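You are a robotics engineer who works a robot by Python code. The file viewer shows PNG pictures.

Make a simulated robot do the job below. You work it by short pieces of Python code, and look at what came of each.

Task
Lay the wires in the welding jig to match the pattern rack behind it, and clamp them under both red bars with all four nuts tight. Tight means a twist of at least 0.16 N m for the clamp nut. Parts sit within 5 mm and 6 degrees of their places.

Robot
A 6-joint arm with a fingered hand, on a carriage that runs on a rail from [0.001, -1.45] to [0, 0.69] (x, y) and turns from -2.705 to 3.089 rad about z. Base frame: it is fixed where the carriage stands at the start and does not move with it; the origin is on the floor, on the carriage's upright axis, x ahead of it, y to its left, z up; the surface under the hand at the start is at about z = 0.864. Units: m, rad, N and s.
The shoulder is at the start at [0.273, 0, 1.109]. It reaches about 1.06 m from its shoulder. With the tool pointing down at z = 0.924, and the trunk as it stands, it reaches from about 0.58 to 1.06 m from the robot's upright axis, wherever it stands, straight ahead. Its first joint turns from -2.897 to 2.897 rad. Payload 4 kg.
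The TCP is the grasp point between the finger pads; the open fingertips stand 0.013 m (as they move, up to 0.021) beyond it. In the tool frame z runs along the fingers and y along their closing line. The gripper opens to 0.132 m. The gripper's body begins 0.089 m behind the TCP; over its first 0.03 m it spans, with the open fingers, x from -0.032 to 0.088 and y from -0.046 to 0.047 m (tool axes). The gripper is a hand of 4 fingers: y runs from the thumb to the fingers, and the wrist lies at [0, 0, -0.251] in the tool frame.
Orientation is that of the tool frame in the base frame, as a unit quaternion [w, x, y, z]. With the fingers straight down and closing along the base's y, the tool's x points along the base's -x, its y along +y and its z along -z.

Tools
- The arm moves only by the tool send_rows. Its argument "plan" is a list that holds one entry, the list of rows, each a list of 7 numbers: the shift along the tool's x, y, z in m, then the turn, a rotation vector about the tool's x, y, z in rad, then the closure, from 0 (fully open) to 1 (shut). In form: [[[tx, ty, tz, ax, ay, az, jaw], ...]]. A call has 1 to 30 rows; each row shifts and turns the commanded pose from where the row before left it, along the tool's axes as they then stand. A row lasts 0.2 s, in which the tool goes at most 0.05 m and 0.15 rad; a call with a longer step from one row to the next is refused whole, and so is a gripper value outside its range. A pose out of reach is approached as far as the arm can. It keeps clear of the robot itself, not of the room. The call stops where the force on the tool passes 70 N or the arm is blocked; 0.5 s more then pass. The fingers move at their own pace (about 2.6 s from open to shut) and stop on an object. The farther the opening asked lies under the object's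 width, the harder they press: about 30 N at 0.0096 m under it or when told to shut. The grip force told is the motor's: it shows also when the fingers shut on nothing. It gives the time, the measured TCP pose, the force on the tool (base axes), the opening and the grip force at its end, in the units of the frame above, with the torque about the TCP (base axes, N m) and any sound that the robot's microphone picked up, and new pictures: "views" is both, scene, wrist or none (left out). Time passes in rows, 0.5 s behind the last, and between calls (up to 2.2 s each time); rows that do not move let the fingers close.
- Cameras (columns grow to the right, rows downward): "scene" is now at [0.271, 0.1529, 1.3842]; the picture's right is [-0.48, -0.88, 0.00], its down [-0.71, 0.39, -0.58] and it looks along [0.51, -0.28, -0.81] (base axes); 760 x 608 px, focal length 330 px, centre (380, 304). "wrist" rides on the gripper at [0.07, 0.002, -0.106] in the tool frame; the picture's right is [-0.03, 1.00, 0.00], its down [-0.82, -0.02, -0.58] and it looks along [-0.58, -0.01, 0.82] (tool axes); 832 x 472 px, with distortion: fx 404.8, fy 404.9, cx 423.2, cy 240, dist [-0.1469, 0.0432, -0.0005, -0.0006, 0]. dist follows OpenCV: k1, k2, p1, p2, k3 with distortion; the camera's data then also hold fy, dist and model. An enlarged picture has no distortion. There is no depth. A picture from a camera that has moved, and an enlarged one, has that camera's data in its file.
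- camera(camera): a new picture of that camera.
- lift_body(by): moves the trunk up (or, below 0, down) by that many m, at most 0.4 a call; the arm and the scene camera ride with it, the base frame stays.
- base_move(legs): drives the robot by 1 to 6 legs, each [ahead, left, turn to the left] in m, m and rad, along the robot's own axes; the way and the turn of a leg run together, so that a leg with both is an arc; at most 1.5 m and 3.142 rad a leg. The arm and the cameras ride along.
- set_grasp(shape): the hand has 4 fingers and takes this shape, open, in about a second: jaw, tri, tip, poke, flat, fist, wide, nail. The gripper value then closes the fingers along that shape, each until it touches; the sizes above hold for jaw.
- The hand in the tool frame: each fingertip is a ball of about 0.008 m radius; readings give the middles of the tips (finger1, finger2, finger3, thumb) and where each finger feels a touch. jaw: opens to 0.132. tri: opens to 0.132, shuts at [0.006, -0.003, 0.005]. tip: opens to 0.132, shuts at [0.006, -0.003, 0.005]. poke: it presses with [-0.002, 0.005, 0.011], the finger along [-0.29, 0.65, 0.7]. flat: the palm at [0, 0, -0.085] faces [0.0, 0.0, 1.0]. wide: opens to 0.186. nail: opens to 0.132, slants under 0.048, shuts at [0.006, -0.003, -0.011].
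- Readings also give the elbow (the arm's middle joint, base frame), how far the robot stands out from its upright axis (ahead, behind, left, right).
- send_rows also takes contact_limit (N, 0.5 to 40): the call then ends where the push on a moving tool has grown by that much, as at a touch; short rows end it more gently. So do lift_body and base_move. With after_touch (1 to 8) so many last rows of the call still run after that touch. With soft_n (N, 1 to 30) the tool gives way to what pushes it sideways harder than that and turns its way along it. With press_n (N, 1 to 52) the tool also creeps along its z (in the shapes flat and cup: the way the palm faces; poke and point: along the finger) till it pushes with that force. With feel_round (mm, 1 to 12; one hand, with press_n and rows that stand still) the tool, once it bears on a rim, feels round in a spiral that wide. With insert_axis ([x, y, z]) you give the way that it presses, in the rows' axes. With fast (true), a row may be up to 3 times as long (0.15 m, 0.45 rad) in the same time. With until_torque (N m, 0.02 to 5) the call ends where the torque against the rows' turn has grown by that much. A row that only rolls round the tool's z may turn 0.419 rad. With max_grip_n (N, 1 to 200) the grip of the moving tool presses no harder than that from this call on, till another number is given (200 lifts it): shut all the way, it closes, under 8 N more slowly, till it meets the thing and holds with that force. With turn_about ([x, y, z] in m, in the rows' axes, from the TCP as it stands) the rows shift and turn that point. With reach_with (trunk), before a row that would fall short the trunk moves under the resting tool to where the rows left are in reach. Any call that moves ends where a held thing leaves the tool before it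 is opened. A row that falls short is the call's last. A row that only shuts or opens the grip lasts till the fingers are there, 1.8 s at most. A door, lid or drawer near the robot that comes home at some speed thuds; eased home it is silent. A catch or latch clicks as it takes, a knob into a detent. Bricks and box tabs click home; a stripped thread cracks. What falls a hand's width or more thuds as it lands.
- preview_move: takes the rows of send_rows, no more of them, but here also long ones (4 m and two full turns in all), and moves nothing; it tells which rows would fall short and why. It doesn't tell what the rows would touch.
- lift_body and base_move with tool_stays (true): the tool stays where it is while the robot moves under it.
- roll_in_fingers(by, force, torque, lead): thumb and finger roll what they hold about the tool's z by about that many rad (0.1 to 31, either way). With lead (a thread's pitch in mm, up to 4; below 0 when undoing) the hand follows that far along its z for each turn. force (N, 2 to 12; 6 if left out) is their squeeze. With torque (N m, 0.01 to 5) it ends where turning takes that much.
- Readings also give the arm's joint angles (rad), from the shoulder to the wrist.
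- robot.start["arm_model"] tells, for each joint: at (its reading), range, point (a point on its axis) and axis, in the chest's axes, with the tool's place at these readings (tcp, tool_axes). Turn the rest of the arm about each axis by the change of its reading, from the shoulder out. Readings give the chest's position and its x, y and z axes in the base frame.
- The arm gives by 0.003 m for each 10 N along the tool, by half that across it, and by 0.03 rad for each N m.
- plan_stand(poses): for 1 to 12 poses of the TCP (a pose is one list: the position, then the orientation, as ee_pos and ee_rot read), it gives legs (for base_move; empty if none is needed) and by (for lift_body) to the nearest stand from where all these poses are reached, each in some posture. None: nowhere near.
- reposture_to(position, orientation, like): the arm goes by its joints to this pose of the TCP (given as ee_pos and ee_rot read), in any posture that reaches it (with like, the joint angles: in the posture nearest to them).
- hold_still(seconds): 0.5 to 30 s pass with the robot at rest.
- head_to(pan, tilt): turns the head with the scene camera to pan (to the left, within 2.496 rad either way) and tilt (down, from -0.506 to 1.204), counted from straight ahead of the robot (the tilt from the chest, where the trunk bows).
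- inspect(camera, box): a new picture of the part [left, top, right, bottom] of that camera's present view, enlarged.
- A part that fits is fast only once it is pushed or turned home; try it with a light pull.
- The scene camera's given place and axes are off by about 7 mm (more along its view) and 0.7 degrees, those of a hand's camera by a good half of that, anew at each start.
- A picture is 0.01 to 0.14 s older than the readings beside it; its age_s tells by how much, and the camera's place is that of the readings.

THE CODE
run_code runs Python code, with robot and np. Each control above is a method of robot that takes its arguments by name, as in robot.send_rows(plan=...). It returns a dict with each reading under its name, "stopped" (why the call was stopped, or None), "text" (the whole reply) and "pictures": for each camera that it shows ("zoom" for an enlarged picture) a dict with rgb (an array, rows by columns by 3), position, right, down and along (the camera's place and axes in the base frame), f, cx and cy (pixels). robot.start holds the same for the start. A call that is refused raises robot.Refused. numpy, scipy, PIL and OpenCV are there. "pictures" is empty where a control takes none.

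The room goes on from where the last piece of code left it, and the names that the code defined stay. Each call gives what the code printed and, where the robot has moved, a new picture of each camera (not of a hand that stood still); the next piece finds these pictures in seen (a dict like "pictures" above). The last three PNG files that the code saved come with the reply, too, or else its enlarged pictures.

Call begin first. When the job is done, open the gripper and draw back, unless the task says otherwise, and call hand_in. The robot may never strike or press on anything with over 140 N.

Request:
begin()

```text
The code runs in /workdir/runs/start0.
t: 0.0
ee_pos: [0.6228, -0.0227, 1.1819]
ee_rot: [0.0, 0.0, 1.0, 0.001]
contact_force: [1.2, -0.4, -0.8]
wrist_torque: [0.0, 0.01, 0.01]
gripper_width: 0.1321
grasp_force: 0.1
shape: jaw
fingertips: [[0.0181, 0.0743, 0.0048], [-0.0185, 0.0738, 0.0049], [-0.0192, -0.0743, 0.0051], [0.018, -0.0744, 0.0048]]
joint angles: [0.063, -0.126, 0.0, 2.073, 0.0, 1.192, -1.634]
elbow: [0.2597, -0.0013, 1.5331]
trunk travel left (down, up): [-0.425, 0.203]
robot x, y, heading: [-0.0012, -0.0021, 0.002]
stands out: [0.668, 0.3, 0.92, 1.68]
chest position: [0.2724, 0.0006, 1.11]
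chest axes: [[1.0, 0.0, 0.0], [0.0, 1.0, 0.0], [0.0, 0.0, 1.0]]
head pan, tilt: [-0.499, 0.948]
at 0 s; pictures: scene, wrist
```

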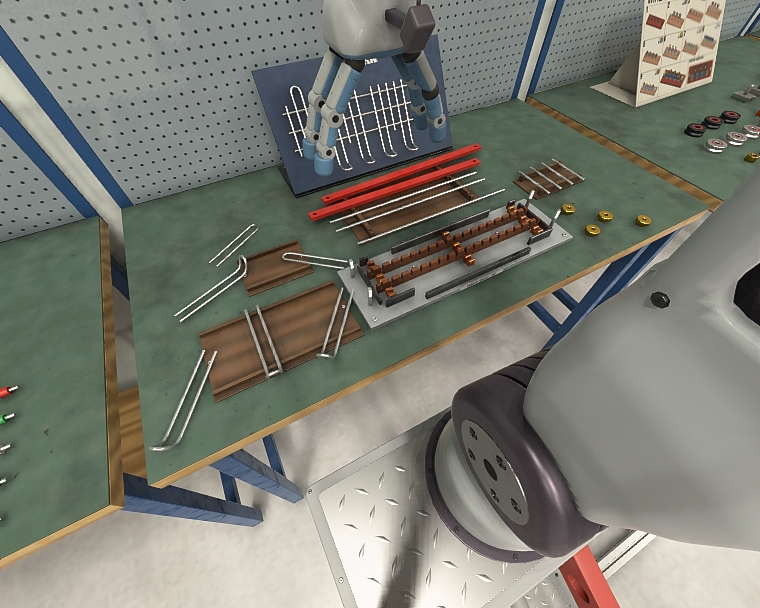

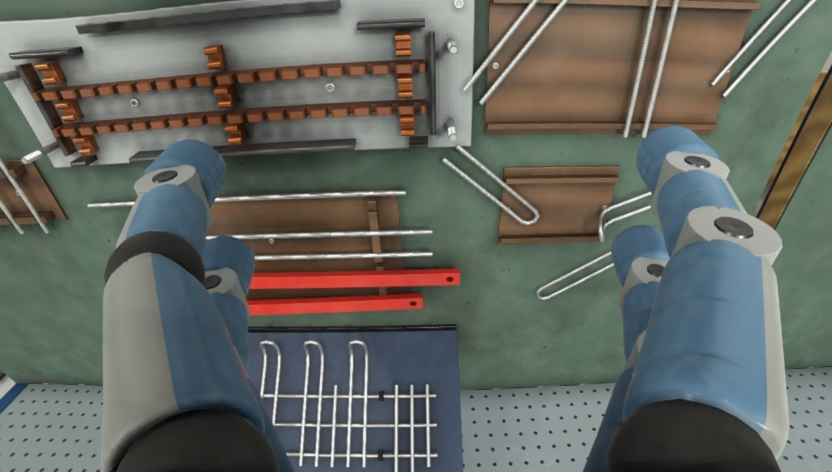

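```python
print(robot.start.keys())
print(robot.start['arm_model'])
for k,v in robot.start['pictures'].items():
    print(k,{a:b for a,b in v.items() if a!='rgb'})
r=robot.inspect(camera='scene',box=[240,30,470,210])
r=robot.inspect(camera='scene',box=[320,170,590,340])
r=robot.inspect(camera='scene',box=[130,200,380,470])
```

```text
dict_keys(['stopped', 'text', 't', 'ee_pos', 'ee_rot', 'contact_force', 'wrist_torque', 'gripper_width', 'grasp_force', 'shape', 'fingertips', 'joint angles', 'elbow', 'trunk travel left (down, up)', 'robot x, y, heading', 'stands out', 'chest position', 'chest axes', 'head pan, tilt', 'pictures', 'arm_model'])
{'at': [0.06353, -0.12514, 0.0, 2.07415, -0.00017, 1.19258, -1.63433], 'range': [[-2.86234, 2.86234], [-1.46608, 2.05949], [0.0, 0.0], [0.03491, 2.56563], [-2.86234, 2.86234], [-2.00713, 2.00713], [-3.00197, 3.00197]], 'point': [[0.0, 0.0, -0.1625], [0.0, 0.0, 0.0], [-0.0158, 0.001, 0.1262], [-0.0132, 0.0008, 0.4257], [0.1132, -0.0072, 0.4185], [0.3503, -0.0223, 0.3241], [0.3503, -0.0223, 0.2541]], 'axis': [[0.0, 0.0, -1.0], [0.0636, 0.998, 0.0], [0.0, 0.0, 0.0], [0.0636, 0.998, 0.0], [0.9275, -0.0591, -0.3692], [0.0635, 0.998, -0.0001], [0.0, -0.0001, -1.0]], 'slides': [False, False, False, False, False, False, False], 'tcp': [0.3503, -0.0223, 0.0727], 'tool_axes': [[-1.0, 0.0, 0.0], [0.0, 1.0, -0.0001], [0.0, -0.0001, -1.0]]}
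scene {'position': array([0.271 , 0.1529, 1.3842]), 'right': array([-0.4783, -0.8782,  0.    ]), 'down': array([-0.7136,  0.3886, -0.5829]), 'along': array([ 0.5119, -0.2788, -0.8125]), 'f': 329.5, 'cx': 380.0, 'cy': 304.0, 'age_s': 0.104}
wrist {'position': array([ 0.5547, -0.0212,  1.2884]), 'right': array([0.0262, 0.9997, 0.0022]), 'down': array([ 0.816 , -0.0227,  0.5775]), 'along': array([ 0.5773, -0.0134, -0.8164]), 'f': 404.8, 'cx': 423.2, 'cy': 240.0, 'fy': 404.9, 'dist': array([-0.1469,  0.0432, -0.0005, -0.0006,  0.    ]), 'model': 'radial', 'age_s': 0.111}
at 0 s; pictures: 002_zoom.png, 003_zoom.png, 004_zoom.png
```

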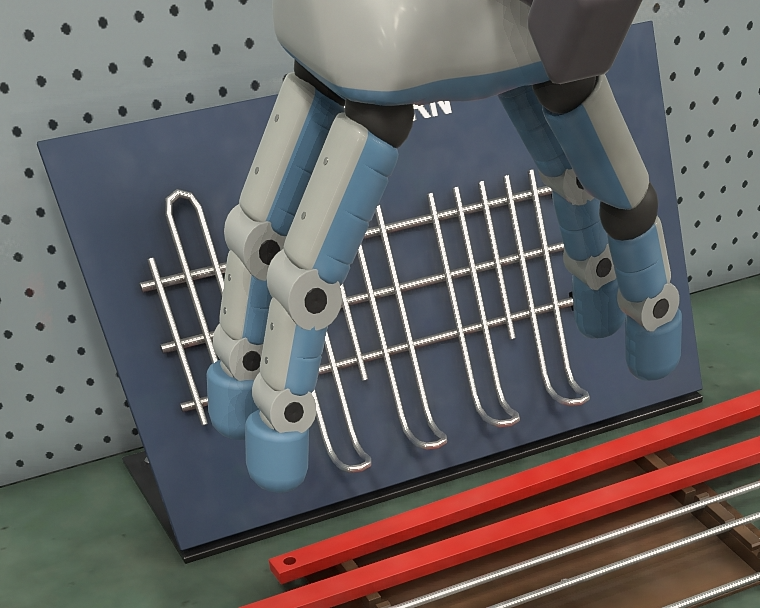

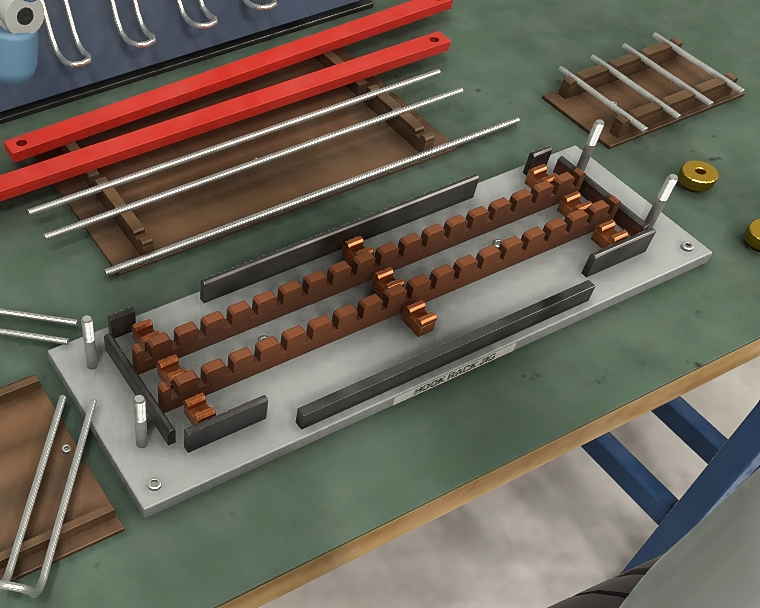

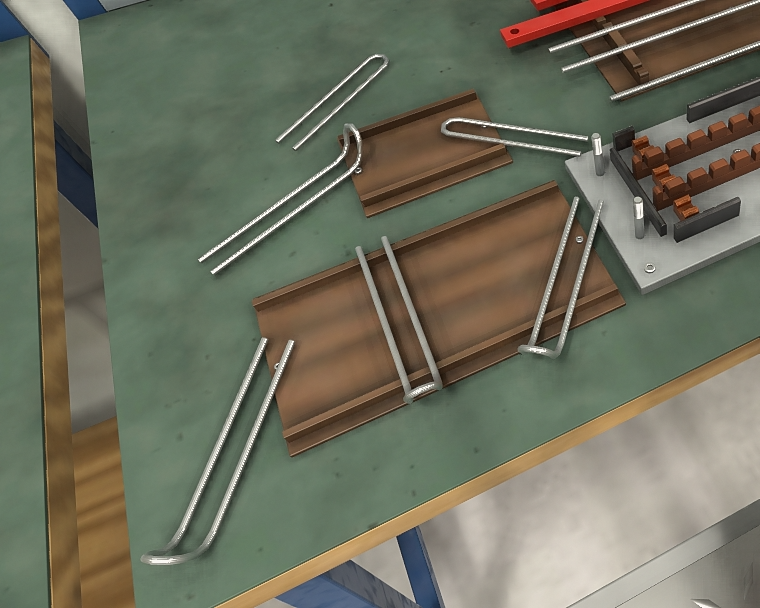

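```python
import time, cv2, os
from scipy.spatial.transform import Rotation as Rot
from PIL import Image, ImageDraw
print(os.getcwd(), os.listdir('.'))
np.set_printoptions(precision=4,suppress=True,linewidth=160)
S={'last':robot.start}
def q2R(q): return Rot.from_quat([q[1],q[2],q[3],q[0]]).as_matrix()
def R2q(R):
    q=Rot.from_matrix(R).as_quat(); return [float(q[3]),float(q[0]),float(q[1]),float(q[2])]
def upd(r):
    if 'ee_pos' in r: S['last']=r
    return r
def pose():
    r=S['last']; return np.array(r['ee_pos'],float), q2R(r['ee_rot'])
R0=np.array([[-1,0,0],[0,1,0],[0,0,-1.]])
def Rz(a): return Rot.from_rotvec([0,0,a]).as_matrix()
def Ry(a): return Rot.from_rotvec([0,a,0]).as_matrix()
def Rx(a): return Rot.from_rotvec([a,0,0]).as_matrix()
def ray(pic,u,v):
    f=pic['f']; fy=pic.get('fy',f)
    if 'dist' in pic and pic['dist'] is not None:
        K=np.array([[f,0,pic['cx']],[0,fy,pic['cy']],[0,0,1.]])
        x,y=cv2.undistortPointsIter(np.array([[[u,v]]],float),K,np.array(pic['dist'],float),None,None,(3,50,1e-9))[0,0]
    else:
        x=(u-pic['cx'])/f; y=(v-pic['cy'])/fy
    d=x*np.array(pic['right'])+y*np.array(pic['down'])+np.array(pic['along'])
    return np.array(pic['position'],float), d/np.linalg.norm(d)
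def onz(pic,u,v,z):
    o,d=ray(pic,u,v); return o+d*(z-o[2])/d[2]
def proj(pic,P):
    P=np.atleast_2d(np.array(P,float))-np.array(pic['position'])
    c=np.stack([P@pic['right'],P@pic['down'],P@pic['along']],1)
    x=c[:,0]/c[:,2]; y=c[:,1]/c[:,2]
    if 'dist' in pic and pic['dist'] is not None:
        k1,k2,p1,p2,k3=pic['dist']; r2=x*x+y*y; g=1+k1*r2+k2*r2**2+k3*r2**3
        x,y=x*g+2*p1*x*y+p2*(r2+2*x*x), y*g+p1*(r2+2*y*y)+2*p2*x*y
    f=pic['f']; fy=pic.get('fy',f)
    return np.stack([f*x+pic['cx'],fy*y+pic['cy']],1)
def tri(obs):
    A=np.zeros((3,3));b=np.zeros(3);rs=[]
    for pic,u,v in obs:
        o,d=ray(pic,u,v); M=np.eye(3)-np.outer(d,d); A+=M;b+=M@o; rs.append((o,M))
    p=np.linalg.solve(A,b)
    return p,[float(np.linalg.norm(M@(p-o))) for o,M in rs]
sc=robot.start['pictures']['scene']; w=robot.start['pictures']['wrist']
for n,(u,v) in dict(jigFL=(371,328),jigFR=(572,238),jigBL=(338,270),nut1=(569,208),nut2=(593,230),nut3=(605,215),nut4=(644,220),hookfar=(160,448),rackL=(295,195),rackR=(453,149),short=(548,178),tabFL=(153,487),tabFR=(708,210),tabBL=(122,209),tabBR=(520,100)).items():
    print(n,onz(sc,u,v,0.864))
```

```text
/workdir/runs/start0 ['now.json', '.link', '.new', '.mark', '.shown', 'printed.txt', 'pics']
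jigFL [0.5588 0.0151 0.864 ]
jigFR [ 0.5522 -0.4964  0.864 ]
jigBL [0.718  0.0098 0.864 ]
nut1 [ 0.6316 -0.5722  0.864 ]
nut2 [ 0.548  -0.5598  0.864 ]
nut3 [ 0.5712 -0.6281  0.864 ]
nut4 [ 0.5144 -0.6945  0.864 ]
hookfar [0.5242 0.3856 0.864 ]
rackL [1.0025 0.0011 0.864 ]
rackR [ 0.9877 -0.4812  0.864 ]
short [ 0.7482 -0.6192  0.864 ]
tabFL [0.4748 0.4011 0.864 ]
tabFR [ 0.4637 -0.8645  0.864 ]
tabBL [1.1526 0.3925 0.864 ]
tabBR [ 1.1355 -0.8752  0.864 ]
at 0 s; pictures: none, as the robot has not moved
```

```python
S['jaw']=0.0
def rows_to(p0,R0_,p1,R1,jaw,step=0.04,ang=0.12,n=None,jaw0=None):
    rv=Rot.from_matrix(R0_.T@R1).as_rotvec()
    if n is None: n=max(1,int(np.ceil(max(np.linalg.norm(p1-p0)/step,np.linalg.norm(rv)/ang))))
    rows=[];Rc=R0_.copy();dR=Rot.from_rotvec(rv/n).as_matrix()
    for i in range(n):
        j=jaw if jaw0 is None else jaw0+(jaw-jaw0)*(i+1)/n
        rows.append([float(a) for a in list(Rc.T@((p1-p0)/n))+list(rv/n)+[j]]); Rc=Rc@dR
    return rows
def brief(r,tag=''):
    R=q2R(r['ee_rot']); e=Rot.from_matrix(R@R0.T).as_euler('xyz',degrees=True)
    print(tag,'t',r['t'],'pos',r['ee_pos'],'rpy',np.round(e,1),'F',r['contact_force'],'T',r['wrist_torque'],'w',r['gripper_width'],'g',r['grasp_force'],'stop:',r['stopped'])
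def send(rows,**kw):
    r=robot.send_rows(plan=[rows],**kw); upd(r); S['jaw']=rows[-1][6]; return r
def move(p=None,R=None,jaw=None,step=0.04,ang=0.12,quiet=False,hold=0,**kw):
    p0,Rc=pose()
    p=p0 if p is None else np.array(p,float); R=Rc if R is None else R
    jaw=S['jaw'] if jaw is None else jaw
    rows=rows_to(p0,Rc,p,R,jaw,step,ang)+[[0,0,0,0,0,0,float(jaw)]]*hold
    for i in range(0,len(rows),30):
        r=send(rows[i:i+30],**kw)
        if r['stopped']: break
    if not quiet or r['stopped']: brief(r)
    return r
def preview(p,R):
    p0,Rc=pose(); rows=rows_to(p0,Rc,np.array(p,float),R,S['jaw'],0.1,0.3)
    return robot.preview_move(plan=[rows])['text']
def save(img,name):
    Image.fromarray(np.asarray(img).astype(np.uint8)).save(name)
def cam(c='wrist'):
    r=robot.camera(camera=c); return r['pictures'][c]
def zoom(box,c='wrist'):
    r=robot.inspect(camera=c,box=[int(b) for b in box]); return r['pictures']['zoom']
r=upd(robot.base_move(legs=[[0,-0.25,0]])); print(r['text'])
r=upd(robot.set_grasp(shape='wide')); print(r['text'])
print(preview([0.75,-0.25,1.2],Ry(-0.2)@R0))
```

```text
t: 1.9
ee_pos: [0.6224, -0.2664, 1.182]
ee_rot: [0.0, -0.002, 1.0, 0.0]
contact_force: [-0.4, 0.3, 0.3]
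wrist_torque: [0.0, -0.03, 0.01]
gripper_width: 0.1321
grasp_force: 0.1
shape: jaw
fingertips: [[0.0181, 0.0743, 0.0048], [-0.0185, 0.0738, 0.0049], [-0.0192, -0.0743, 0.0051], [0.018, -0.0744, 0.0048]]
joint angles: [0.065, -0.126, 0.0, 2.073, 0.0, 1.192, -1.635]
elbow: [0.2592, -0.2438, 1.5361]
trunk travel left (down, up): [-0.425, 0.203]
robot x, y, heading: [-0.0004, -0.2456, 0.007]
stands out: [0.668, 0.3, 1.166, 1.435]
chest position: [0.2733, -0.2447, 1.109]
chest axes: [[1.0, 0.0037, 0.0], [-0.0037, 1.0, 0.0], [0.0, 0.0, 1.0]]
head pan, tilt: [-0.499, 0.948]
t: 2.9
ee_pos: [0.623, -0.2677, 1.1823]
ee_rot: [0.0, -0.002, 1.0, 0.0]
contact_force: [0.0, -1.6, 0.4]
wrist_torque: [0.0, -0.01, -0.01]
gripper_width: 0.1859
grasp_force: 0.2
shape: wide
fingertips: [[0.0186, 0.102, -0.0115], [-0.0177, 0.1022, -0.0126], [-0.0177, -0.1016, -0.0121], [0.0183, -0.1004, -0.0143]]
joint angles: [0.063, -0.126, 0.0, 2.073, 0.0, 1.192, -1.634]
elbow: [0.2619, -0.2437, 1.5368]
trunk travel left (down, up): [-0.425, 0.203]
robot x, y, heading: [-0.0009, -0.2443, 0.002]
stands out: [0.668, 0.3, 1.167, 1.434]
chest position: [0.2735, -0.246, 1.1093]
chest axes: [[1.0, 0.0037, 0.0], [-0.0037, 1.0, 0.0], [0.0, 0.0, 1.0]]
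head pan, tilt: [-0.499, 0.948]
every row is in reach
fingertips at the last pose, as now bent (base frame): [[0.731, -0.146, 1.208], [0.766, -0.146, 1.215], [0.766, -0.35, 1.215], [0.73, -0.349, 1.21]]
at 3 s; pictures: scene, wrist
```

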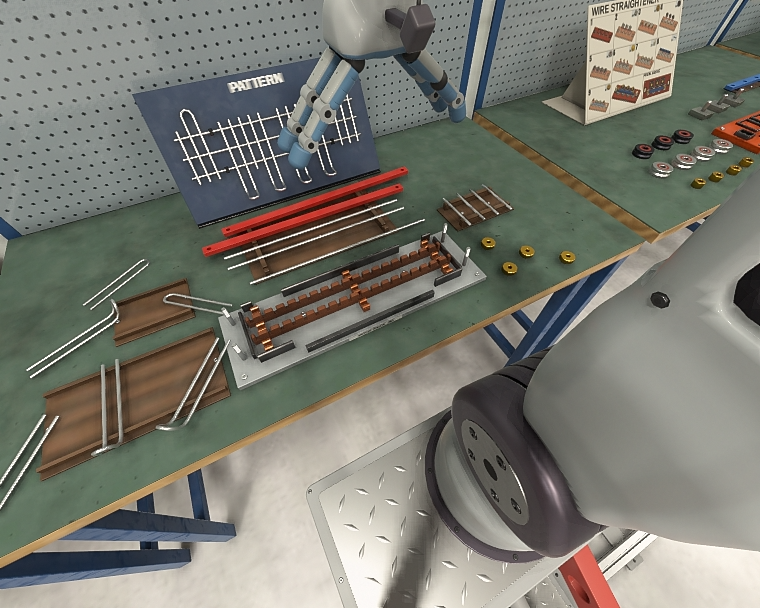

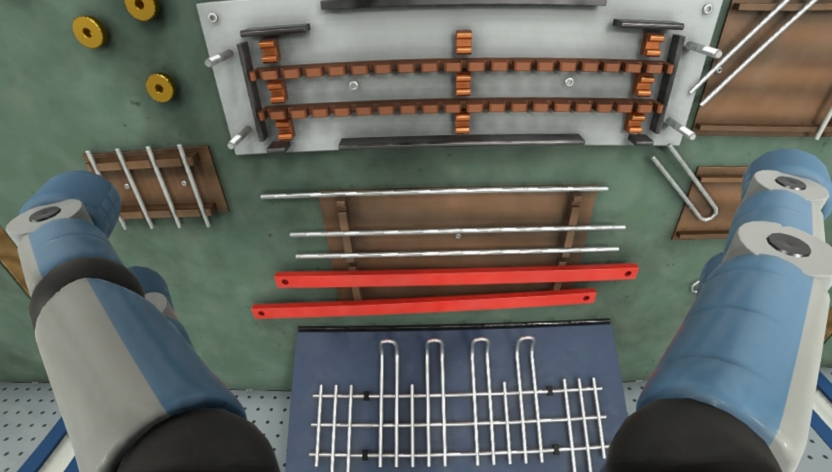

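```python
V={}
V['w1']=seen['wrist']; V['s1']=seen['scene']
move([0.80,-0.25,1.15],Ry(-0.40)@R0)
V['pat']=cam()
z=zoom([180,60,660,400]); V['patz']=z
save(z['rgb'][::-1,::-1],'a.png')
```

```text
t 4.5 pos [0.8002, -0.2483, 1.1498] rpy [  0.1 -22.7  -0.4] F [0.5, -0.7, 0.2] T [0.03, 0.01, 0.01] w 0.1848 g 0.1 stop: None
at 4 s; pictures: scene, wrist, a.png
```

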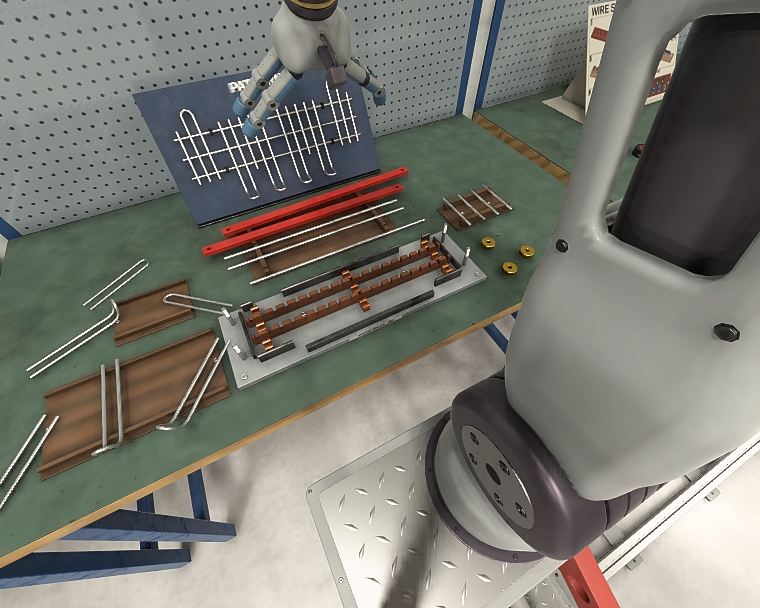

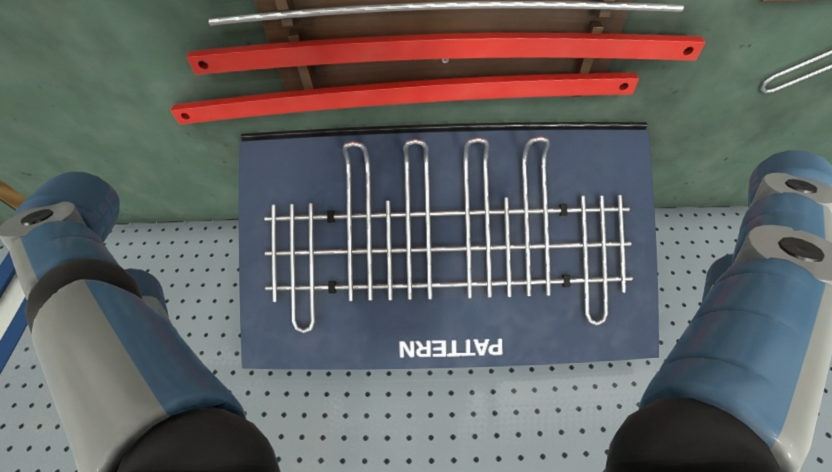

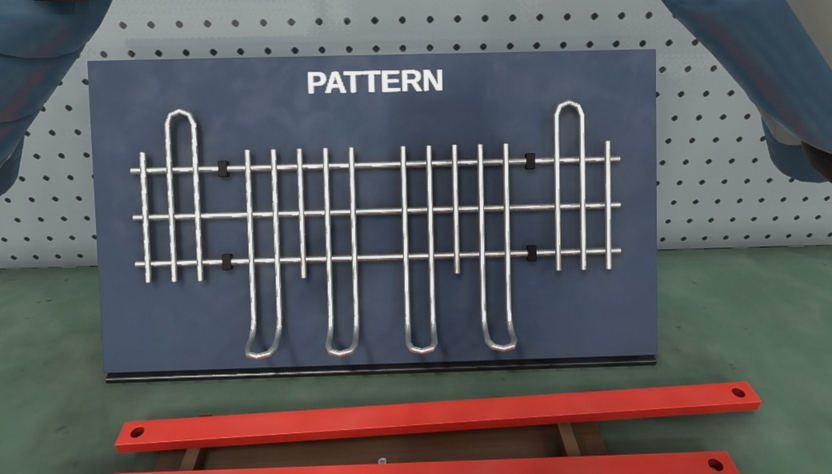

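```python
CAMP=np.array([0.07,0.002,-0.106])
def cam_pose(c,R): return np.array(c)-R@CAMP
R=Ry(0.55)@R0
for c in ([0.66,-0.25,1.22],):
    p=cam_pose(c,R); print(p,preview(p,R))
move(p,R)
V['j0']=cam()
V['j0a']=zoom([60,60,420,300]); V['j0b']=zoom([400,60,760,300])
```

```text
[ 0.6643 -0.252   1.093 ] every row is in reach
fingertips at the last pose, as now bent (base frame): [[0.656, -0.15, 1.113], [0.687, -0.15, 1.094], [0.688, -0.356, 1.094], [0.658, -0.353, 1.114]]
 t 6.5 pos [0.6652, -0.255, 1.0915] rpy [-0.1 31.2  0.2] F [-0.2, -0.2, -0.1] T [0.01, 0.03, -0.03] w 0.1848 g 0.1 stop: None
at 6 s; pictures: scene, wrist, 016_zoom.png, 017_zoom.png
```

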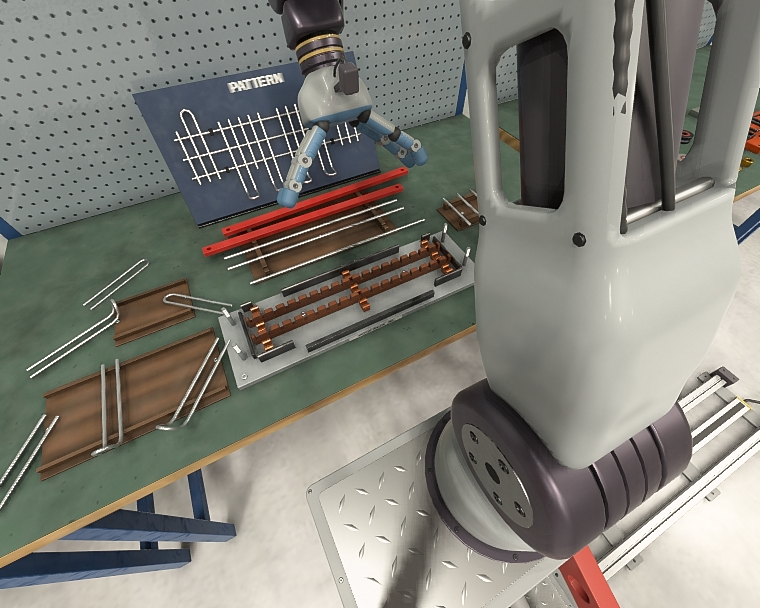

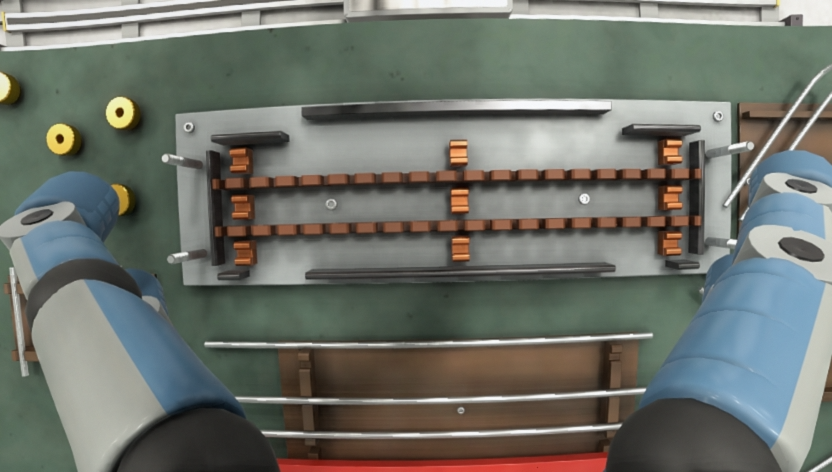

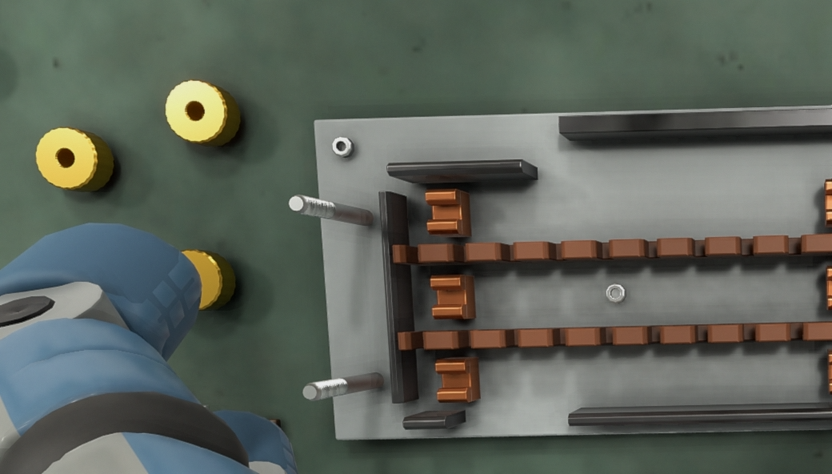

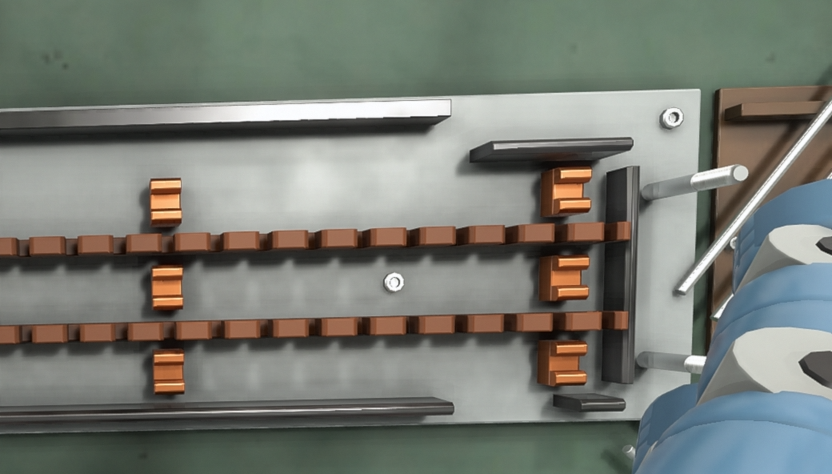

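```python
for k in ('j0','j0a','j0b'):
    print(k,{a:b for a,b in V[k].items() if a!='rgb'})
r=upd(robot.hold_still(seconds=1)); brief(r); print(r['joint angles'], r['robot x, y, heading'], r['chest position'])
c=cam(); print({a:b for a,b in c.items() if a!='rgb'})
print(r['text'])
t=time.time(); z=zoom([400,130,540,210]); print(time.time()-t)
```

```text
j0 {'position': array([ 0.6614, -0.2546,  1.2173]), 'right': array([ 0.0179,  0.9998, -0.0131]), 'down': array([ 0.9974, -0.017 ,  0.0706]), 'along': array([ 0.0703, -0.0143, -0.9974]), 'f': 404.8, 'cx': 423.2, 'cy': 240.0, 'fy': 404.9, 'dist': array([-0.1469,  0.0432, -0.0005, -0.0006,  0.    ]), 'model': 'radial', 'age_s': 0.109}
j0a {'position': array([ 0.6614, -0.2546,  1.2173]), 'right': array([ 0.0179,  0.9998, -0.0131]), 'down': array([ 0.9974, -0.017 ,  0.0706]), 'along': array([ 0.0703, -0.0143, -0.9974]), 'f': 709.0, 'cx': 778.0, 'cy': 355.7, 'age_s': 0.109}
j0b {'position': array([ 0.6614, -0.2546,  1.2173]), 'right': array([ 0.0179,  0.9998, -0.0131]), 'down': array([ 0.9974, -0.017 ,  0.0706]), 'along': array([ 0.0703, -0.0143, -0.9974]), 'f': 713.1, 'cx': 102.7, 'cy': 356.1, 'age_s': 0.109}
 t 7.5 pos [0.6659, -0.2537, 1.0933] rpy [-0.1 31.2  0.2] F [-0.4, -0.4, -0.4] T [-0.02, -0.03, -0.02] w 0.1848 g 0.0 stop: None
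[0.021, 0.374, 0.0, 1.808, -0.01, 1.506, -1.588] [-0.0009, -0.2443, 0.002] [0.2735, -0.246, 1.1093]
{'position': array([ 0.6615, -0.2541,  1.2186]), 'right': array([ 0.0187,  0.9998, -0.0133]), 'down': array([ 0.9973, -0.0177,  0.0712]), 'along': array([ 0.0709, -0.0146, -0.9974]), 'f': 404.8, 'cx': 423.2, 'cy': 240.0, 'fy': 404.9, 'dist': array([-0.1469,  0.0432, -0.0005, -0.0006,  0.    ]), 'model': 'radial', 'age_s': 0.11}
t: 7.5
ee_pos: [0.6659, -0.2537, 1.0933]
ee_rot: [-0.269, -0.002, 0.963, -0.001]
contact_force: [-0.4, -0.4, -0.4]
mean force: [0.05, -0.04, -0.03]
wrist_torque: [-0.02, -0.03, -0.02]
gripper_width: 0.1848
grasp_force: 0.0
shape: wide
fingertips: [[0.0183, 0.1032, -0.0136], [-0.0182, 0.1029, -0.0124], [-0.0181, -0.1028, -0.0128], [0.0184, -0.0993, -0.0143]]
joint angles: [0.021, 0.374, 0.0, 1.808, -0.01, 1.506, -1.588]
elbow: [0.4657, -0.2477, 1.4913]
trunk travel left (down, up): [-0.425, 0.203]
robot x, y, heading: [-0.0009, -0.2443, 0.002]
stands out: [0.85, 0.3, 1.167, 1.434]
chest position: [0.2735, -0.246, 1.1093]
chest axes: [[1.0, 0.0037, 0.0], [-0.0037, 1.0, 0.0], [0.0, 0.0, 1.0]]
head pan, tilt: [-0.499, 0.948]
1.010267972946167
at 7 s; pictures: scene, wrist, 021_zoom.png
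```

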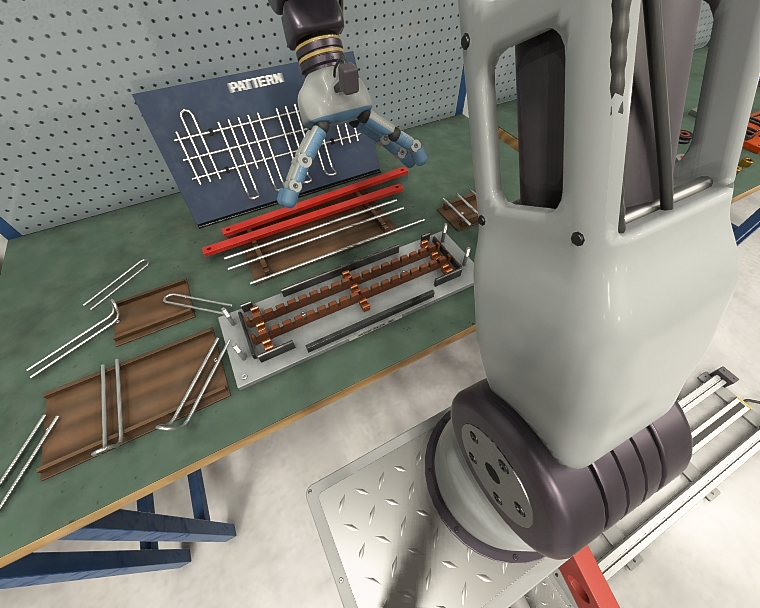

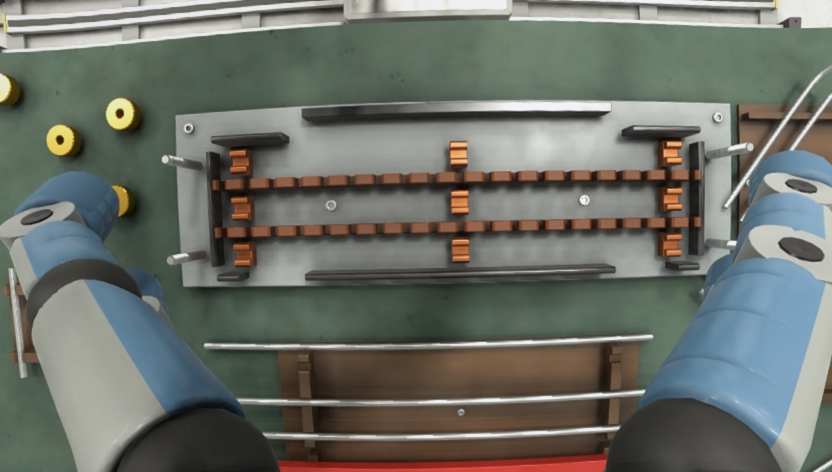

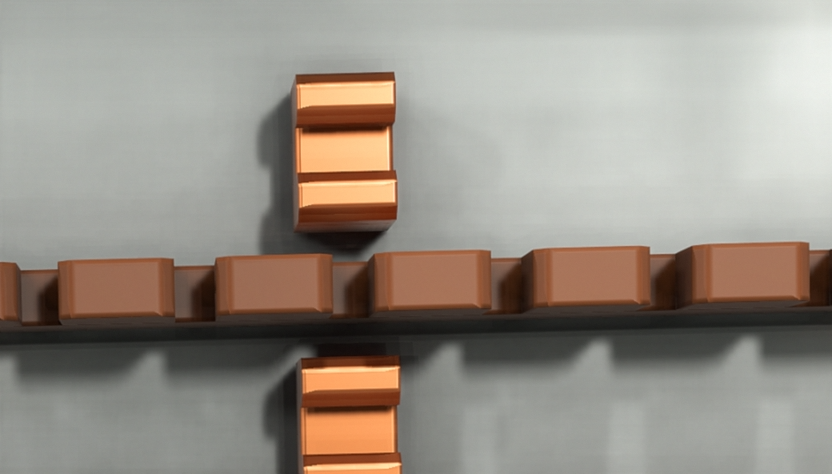

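```python
def settle(s=0.8):
    return upd(robot.hold_still(seconds=s))
def goto(p,R,jaw=None,tol=0.0006,it=2,quiet=False,**kw):
    r=move(p,R,jaw,quiet=True,hold=2,**kw)
    if r['stopped']: return r
    for i in range(it):
        p0,Rc=pose()
        if np.linalg.norm(p0-p)<tol and np.linalg.norm(Rot.from_matrix(Rc.T@R).as_rotvec())<0.006: break
        r=move(p,R,jaw,quiet=True,hold=2,**kw)
        if r['stopped']: return r
    if not quiet: brief(r)
    return r
def zoom_at(base,P,w=139):
    u,v=proj(base,P)[0]; h=w*472/832
    if not(8<u<824 and 8<v<464): return None
    l=np.clip(u-w/2,0,832-w); t=np.clip(v-h/2,0,472-h)
    return zoom([round(l),round(t),round(l+w),round(t+h)])
def ortho(pic,c,z,half,res):
    # top view, +x up, +y left
    hx,hy=(half,half) if np.isscalar(half) else half
    xs=c[0]+hx-(np.arange(int(round(2*hx/res)))+0.5)*res; ys=c[1]+hy-(np.arange(int(round(2*hy/res)))+0.5)*res
    X,Y=np.meshgrid(xs,ys,indexing='ij')
    uv=proj(pic,np.stack([X.ravel(),Y.ravel(),np.full(X.size,z)],1)).astype(np.float32)-0.5
    return cv2.remap(np.ascontiguousarray(pic['rgb']),uv[:,0].reshape(X.shape),uv[:,1].reshape(X.shape),cv2.INTER_LINEAR),xs,ys
j=cam()
feat={'sFR':onz(j,188,128,0.876),'sFL':onz(j,717,117,0.876),'sMR':onz(j,331,205,0.876),'sML':onz(j,585,200,0.876),'sT':onz(j,461,412,0.87)}
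print(feat)
CAL=[]
def calview():
    settle(); b=cam(); d={'base':b,'r':S['last'],'z':{}}
    for n,P in feat.items():
        z=zoom_at(b,P)
        if z is not None: d['z'][n]=z
    CAL.append(d); return d
calview()
def look_pose(target,dist,yaw,pitch):
    R=Rz(np.radians(yaw))@Ry(pitch)@R0
    al=R@np.array([-0.5773,-0.0134,0.8164]); c=np.array(target)-al*dist
    return cam_pose(c,R),R
for tg,dist,yaw,pitch in [([0.66,-0.25,0.87],0.33,0,0.1),([0.64,-0.30,0.87],0.33,60,0.35),([0.64,-0.25,0.87],0.36,-90,0.3),([0.64,-0.25,0.87],0.35,-180,0.4)]:
    p,R=look_pose(tg,dist,yaw,pitch); print(p,preview(p,R)[:200])
```

```text
{'sFR': array([ 0.5824, -0.4664,  0.876 ]), 'sFL': array([0.5801, 0.0068, 0.876 ]), 'sMR': array([ 0.6546, -0.3372,  0.876 ]), 'sML': array([ 0.6539, -0.1194,  0.876 ]), 'sT': array([ 0.8448, -0.2275,  0.87  ])}
[ 0.5564 -0.2476  1.0446] every row is in reach
fingertips at the last pose, as now bent (base frame): [[0.539, -0.144, 1.059], [0.575, -0.144, 1.055], [0.575, -0.35, 1.055], [0.539, -0.347, 1.06]]
[ 0.6093 -0.3483  1.0648] every row is in reach
fingertips at the last pose, as now bent (base frame): [[0.513, -0.307, 1.083], [0.53, -0.277, 1.07], [0.708, -0.38, 1.07], [0.689, -0.408, 1.083]]
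[ 0.6428 -0.1739  1.0902] every row is in reach
fingertips at the last pose, as now bent (base frame): [[0.745, -0.159, 1.107], [0.745, -0.194, 1.096], [0.539, -0.194, 1.097], [0.542, -0.16, 1.108]]
[ 0.6916 -0.2527  1.087 ] would fall short: row 8, 9, 10, 11 (row 8: joint 6 at its end (1 is at the shoulder); short by 0.002 m and 0.227 rad; another posture of the arm reaches the last pose; with reach_with the robot looks
at 8 s; pictures: scene, wrist, 028_zoom.png, 029_zoom.png, 030_zoom.png
```

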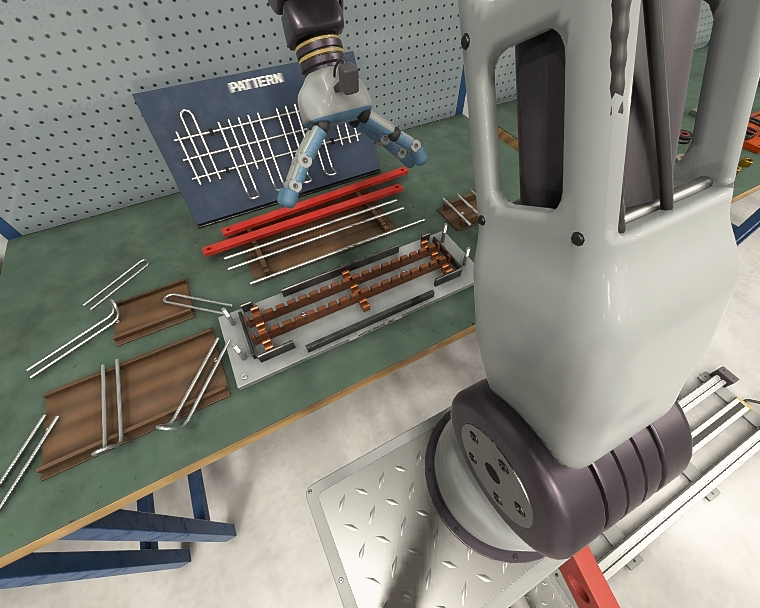

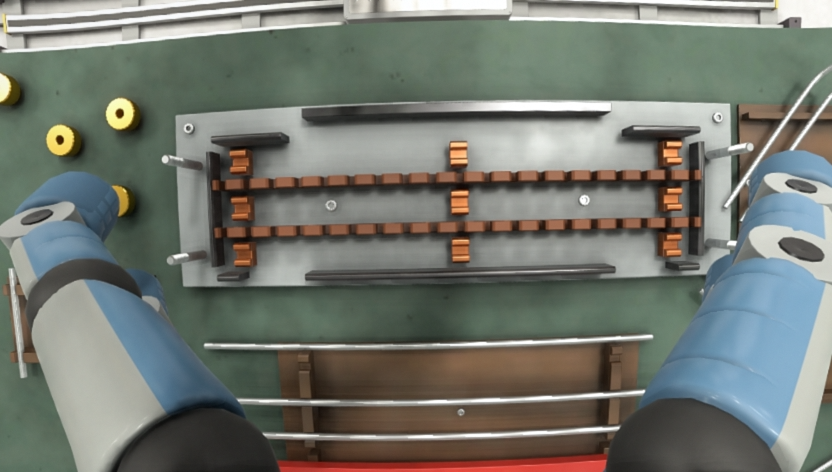

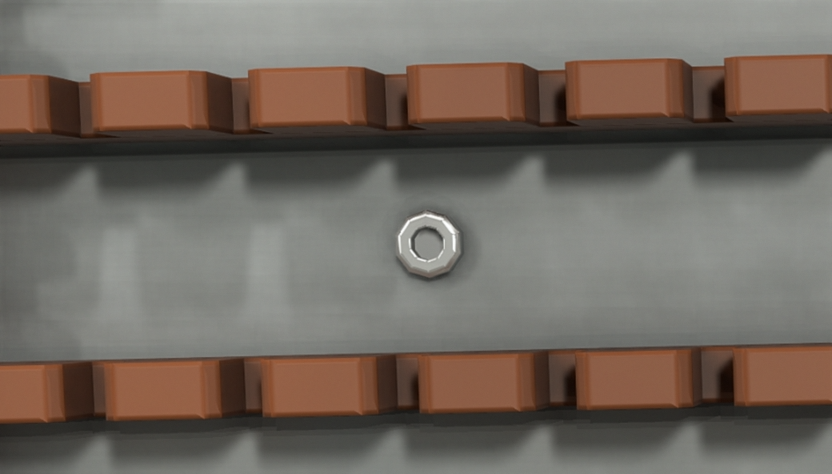

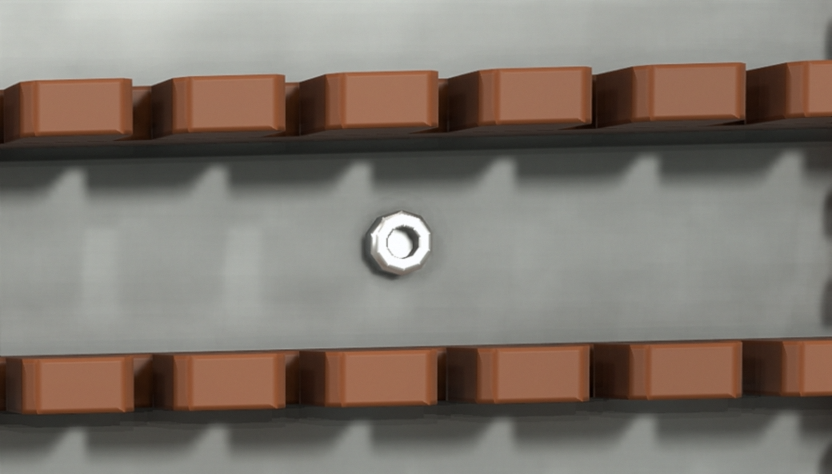

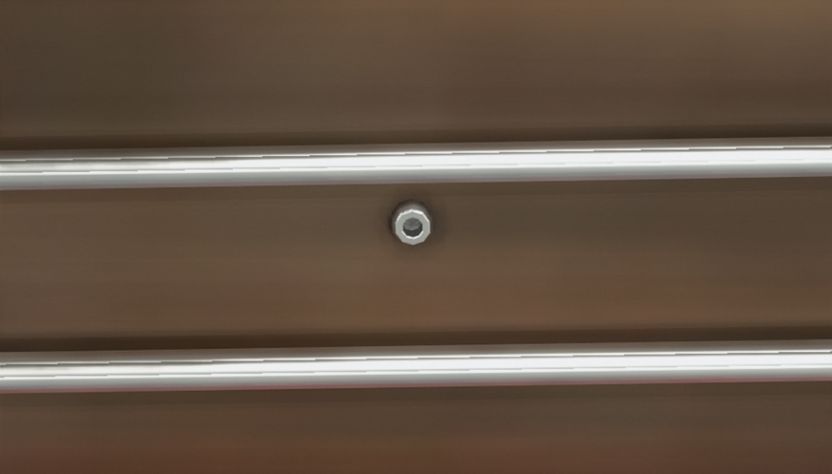

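```python
for tg,dist,yaw,pitch in [([0.68,-0.25,0.87],0.33,0,0.1),([0.64,-0.30,0.87],0.33,60,0.35),([0.64,-0.12,0.87],0.28,0,0.3),([0.64,-0.25,0.87],0.36,-90,0.3),([0.64,-0.25,0.87],0.35,-135,0.4),([0.64,-0.25,0.87],0.35,-180,0.3)]:
    p,R=look_pose(tg,dist,yaw,pitch); t=preview(p,R)
    if not t.startswith('every'): print('skip',t[:200]); continue
    goto(p,R); calview()
tiles=[]
for d in CAL:
    row=[]
    for n,P in feat.items():
        row.append(ortho(d['z'][n],P,P[2],0.014,0.0002)[0] if n in d['z'] else np.zeros((140,140,3),np.uint8))
    tiles.append(np.hstack(row))
save(np.vstack(tiles),'a.png')
```

```text
t 11.0 pos [0.5763, -0.2477, 1.0435] rpy [0.1 5.4 0.1] F [-0.6, -0.5, -0.1] T [0.01, 0.01, 0.01] w 0.1848 g 0.1 stop: None
 t 16.3 pos [0.6088, -0.3458, 1.0657] rpy [ 0.1 19.9 60.1] F [-0.5, -0.2, 0.0] T [-0.01, -0.03, -0.03] w 0.1848 g 0.1 stop: None
 t 20.8 pos [0.5881, -0.1173, 1.0131] rpy [-0.1 16.9  0.3] F [0.5, 0.0, -0.6] T [0.02, -0.01, -0.02] w 0.1848 g 0.1 stop: None
 t 26.5 pos [0.6435, -0.1727, 1.0911] rpy [  0.3  17.  -89.5] F [-0.4, 0.5, -0.5] T [-0.01, 0.0, -0.03] w 0.1848 g 0.1 stop: None
 t 30.6 pos [0.6785, -0.2147, 1.0857] rpy [   0.    22.9 -134.9] F [0.3, -0.5, -0.7] T [-0.01, 0.01, 0.02] w 0.1848 g 0.0 stop: None
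 t 34.9 pos [0.7136, -0.2528, 1.0806] rpy [ -0.1  17.4 180. ] F [-0.1, 0.2, 0.1] T [0.03, 0.0, -0.01] w 0.1848 g 0.0 stop: None
at 36 s; pictures: scene, wrist, a.png
```

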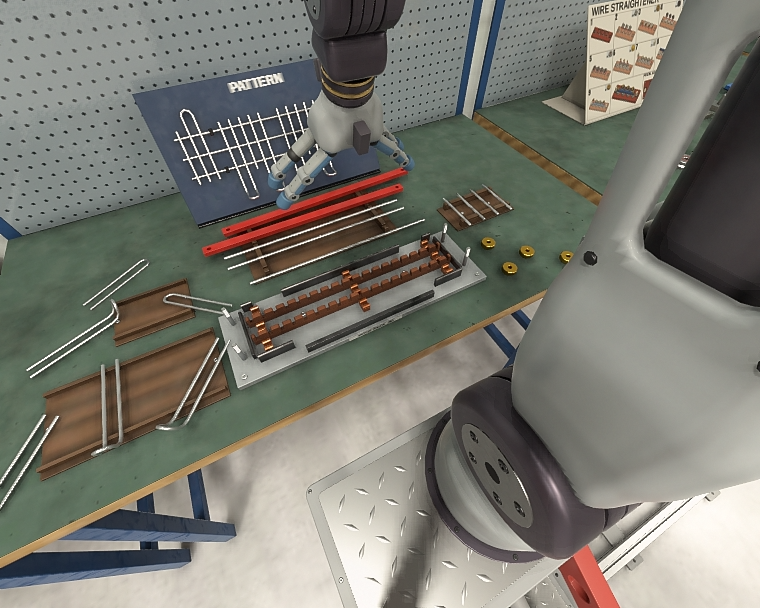

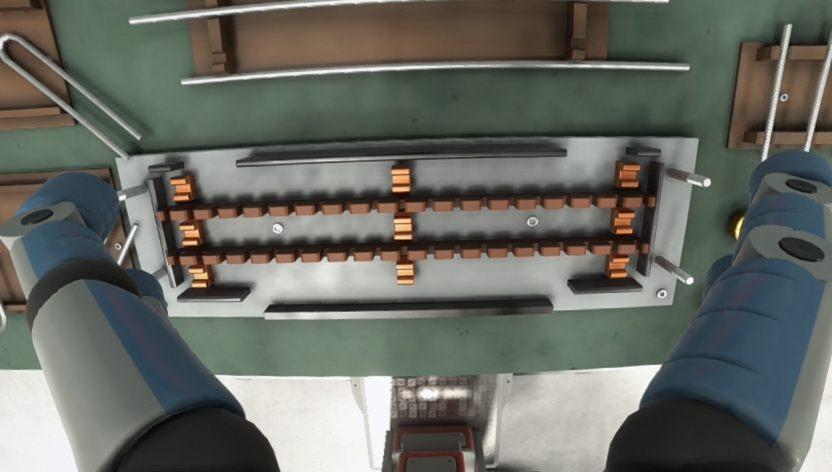

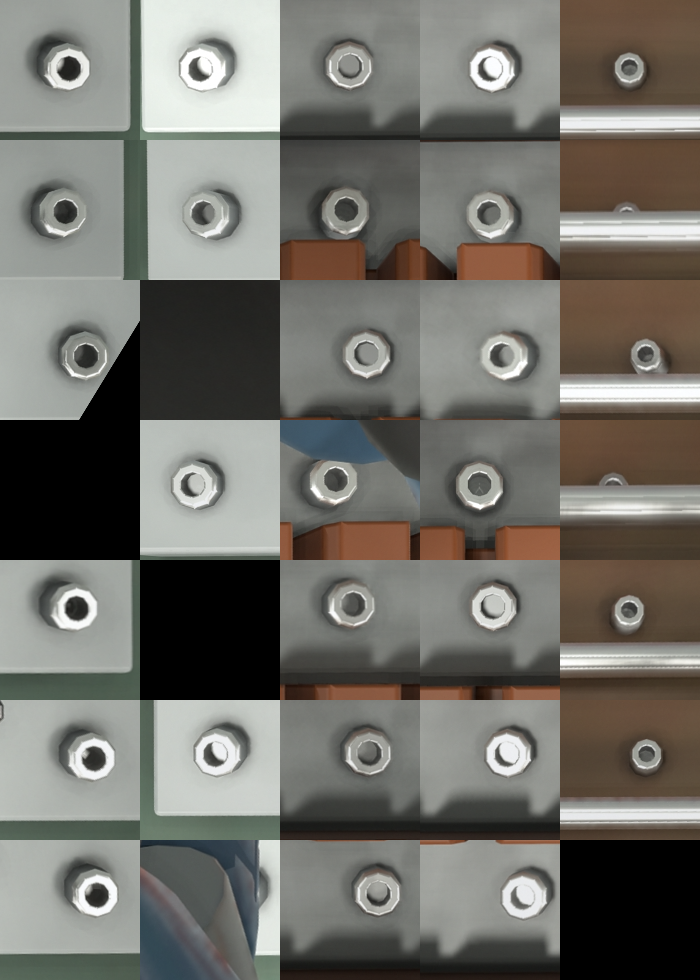

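```python
from scipy.optimize import least_squares
from scipy import ndimage as ndi
def ring_centre(img,guess,rad,rng=4):
    g=cv2.GaussianBlur(cv2.cvtColor(img,cv2.COLOR_RGB2GRAY).astype(np.float32),(0,0),0.8)
    gx=cv2.Sobel(g,cv2.CV_32F,1,0);gy=cv2.Sobel(g,cv2.CV_32F,0,1)
    th=np.linspace(0,2*np.pi,48,endpoint=False);best=(-1,)
    for du in np.arange(-rng,rng+.01,.25):
        for dv in np.arange(-rng,rng+.01,.25):
            for r_ in rad:
                x=guess[0]+du+r_*np.cos(th);y=guess[1]+dv+r_*np.sin(th)
                s=ndi.map_coordinates(gx,[y,x],order=1)*np.cos(th)+ndi.map_coordinates(gy,[y,x],order=1)*np.sin(th)
                s=np.sqrt(np.clip(s,0,None)).mean()
                if s>best[0]: best=(s,guess[0]+du,guess[1]+dv,r_)
    return best
G=[[(68,67),(203,68),(349,66),(491,68),(629,67)],
[(65,211),(204,213),(346,209),(489,213),None],
[(86,356),None,(367,353),(502,355),(645,354)],
[None,(194,485),(335,480),(479,484),None],
[(76,608),None,(353,603),(493,605),(629,610)],
[(94,758),(217,753),(369,752),(508,752),(646,754)],
[(96,895),None,(377,892),(523,898),None]]
names=list(feat); OBS=[]
for i,row in enumerate(G):
    for j_,g in enumerate(row):
        if g is None: continue
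        n=names[j_];P=feat[n];z=CAL[i]['z'][n]
        im,xs,ys=ortho(z,P,P[2],0.014,0.0002)
        b=ring_centre(im,(g[0]-140*j_-.5,g[1]-140*i-.5),[11,11.5,12] if j_<4 else [7.5,8,8.5],2)
        Pw=[np.interp(b[2],np.arange(140),xs),np.interp(b[1],np.arange(140),ys),P[2]]
        OBS.append((i,n,proj(z,Pw)[0]))
def fixcam(pic,x=None):
    x=HE if x is None else x
    M=np.stack([pic['right'],pic['down'],pic['along']],1)
    U,_,Vt=np.linalg.svd(M);M=U@Vt
    M2=M@Rot.from_rotvec(x[3:6]).as_matrix()
    q=dict(pic); q['position']=np.array(pic['position'])+M@x[:3]; q['right'],q['down'],q['along']=M2[:,0],M2[:,1],M2[:,2]
    if len(x)>6:
        q['f']=pic['f']*(1+x[6])
        if 'fy' in pic: q['fy']=pic['fy']*(1+x[6])
    return q
def res(x,nh=6):
    out=[]
    for i,n,uv in OBS:
        P=x[nh+3*names.index(n):][:3]; z=fixcam(CAL[i]['z'][n],x[:nh])
        out+=list((proj(z,P)[0]-uv)/z['f']*np.linalg.norm(P-z['position'])*1000)
    return np.array(out)
for nh in (7,6):
    x0=np.r_[np.zeros(nh),np.concatenate([feat[n] for n in names])]
    s=least_squares(res,x0,args=(nh,),x_scale=0.001)
    print(s.x[:nh],'rms',np.sqrt(np.mean(s.fun**2))); print(s.x[nh:].reshape(-1,3))
for (i,n,uv),e in zip(OBS,s.fun.reshape(-1,2)): print(i,n,np.round(e,2),end='; ')
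HE=s.x[:6]
```

```text
[-0.002   0.0014 -0.0045  0.002  -0.0019  0.0061  0.0074] rms 0.652734524630831
[[ 0.5812 -0.4717  0.8734]
 [ 0.5816  0.0101  0.8743]
 [ 0.656  -0.3408  0.874 ]
 [ 0.6561 -0.1202  0.8739]
 [ 0.8492 -0.2308  0.8667]]
[-0.0019  0.0021 -0.0025  0.0037 -0.0023  0.0069] rms 0.6571296251614649
[[ 0.5811 -0.4716  0.8739]
 [ 0.5819  0.01    0.8749]
 [ 0.6559 -0.3408  0.8743]
 [ 0.6563 -0.1202  0.8743]
 [ 0.8494 -0.2309  0.8671]]
0 sFR [-0.11  0.77]; 0 sFL [ 0.81 -0.08]; 0 sMR [-0.05  0.86]; 0 sML [0.16 0.63]; 0 sT [-0.06  0.79]; 1 sFR [-0.57  0.13]; 1 sFL [-0.4  0.4]; 1 sMR [-0.43  0.45]; 1 sML [-0.83  0.43]; 2 sFR [ 1.1  -0.14]; 2 sMR [0.82 0.05]; 2 sML [ 0.72 -0.49]; 2 sT [ 1.34 -0.39]; 3 sFL [ 0.17 -0.8 ]; 3 sMR [-0.53 -1.03]; 3 sML [-0.32 -0.57]; 4 sFR [-0.63  0.51]; 4 sMR [-0.45  0.48]; 4 sML [-0.76  0.57]; 4 sT [-0.34  0.8 ]; 5 sFR [ 0.67 -1.45]; 5 sFL [0.55 0.14]; 5 sMR [ 0.64 -1.16]; 5 sML [ 0.56 -0.63]; 5 sT [ 0.3  -0.77]; 6 sFR [-0.22  0.45]; 6 sMR [-0.75 -0.02]; 6 sML [-1.6   0.09];
at 36 s; pictures: none, as the robot has not moved
```

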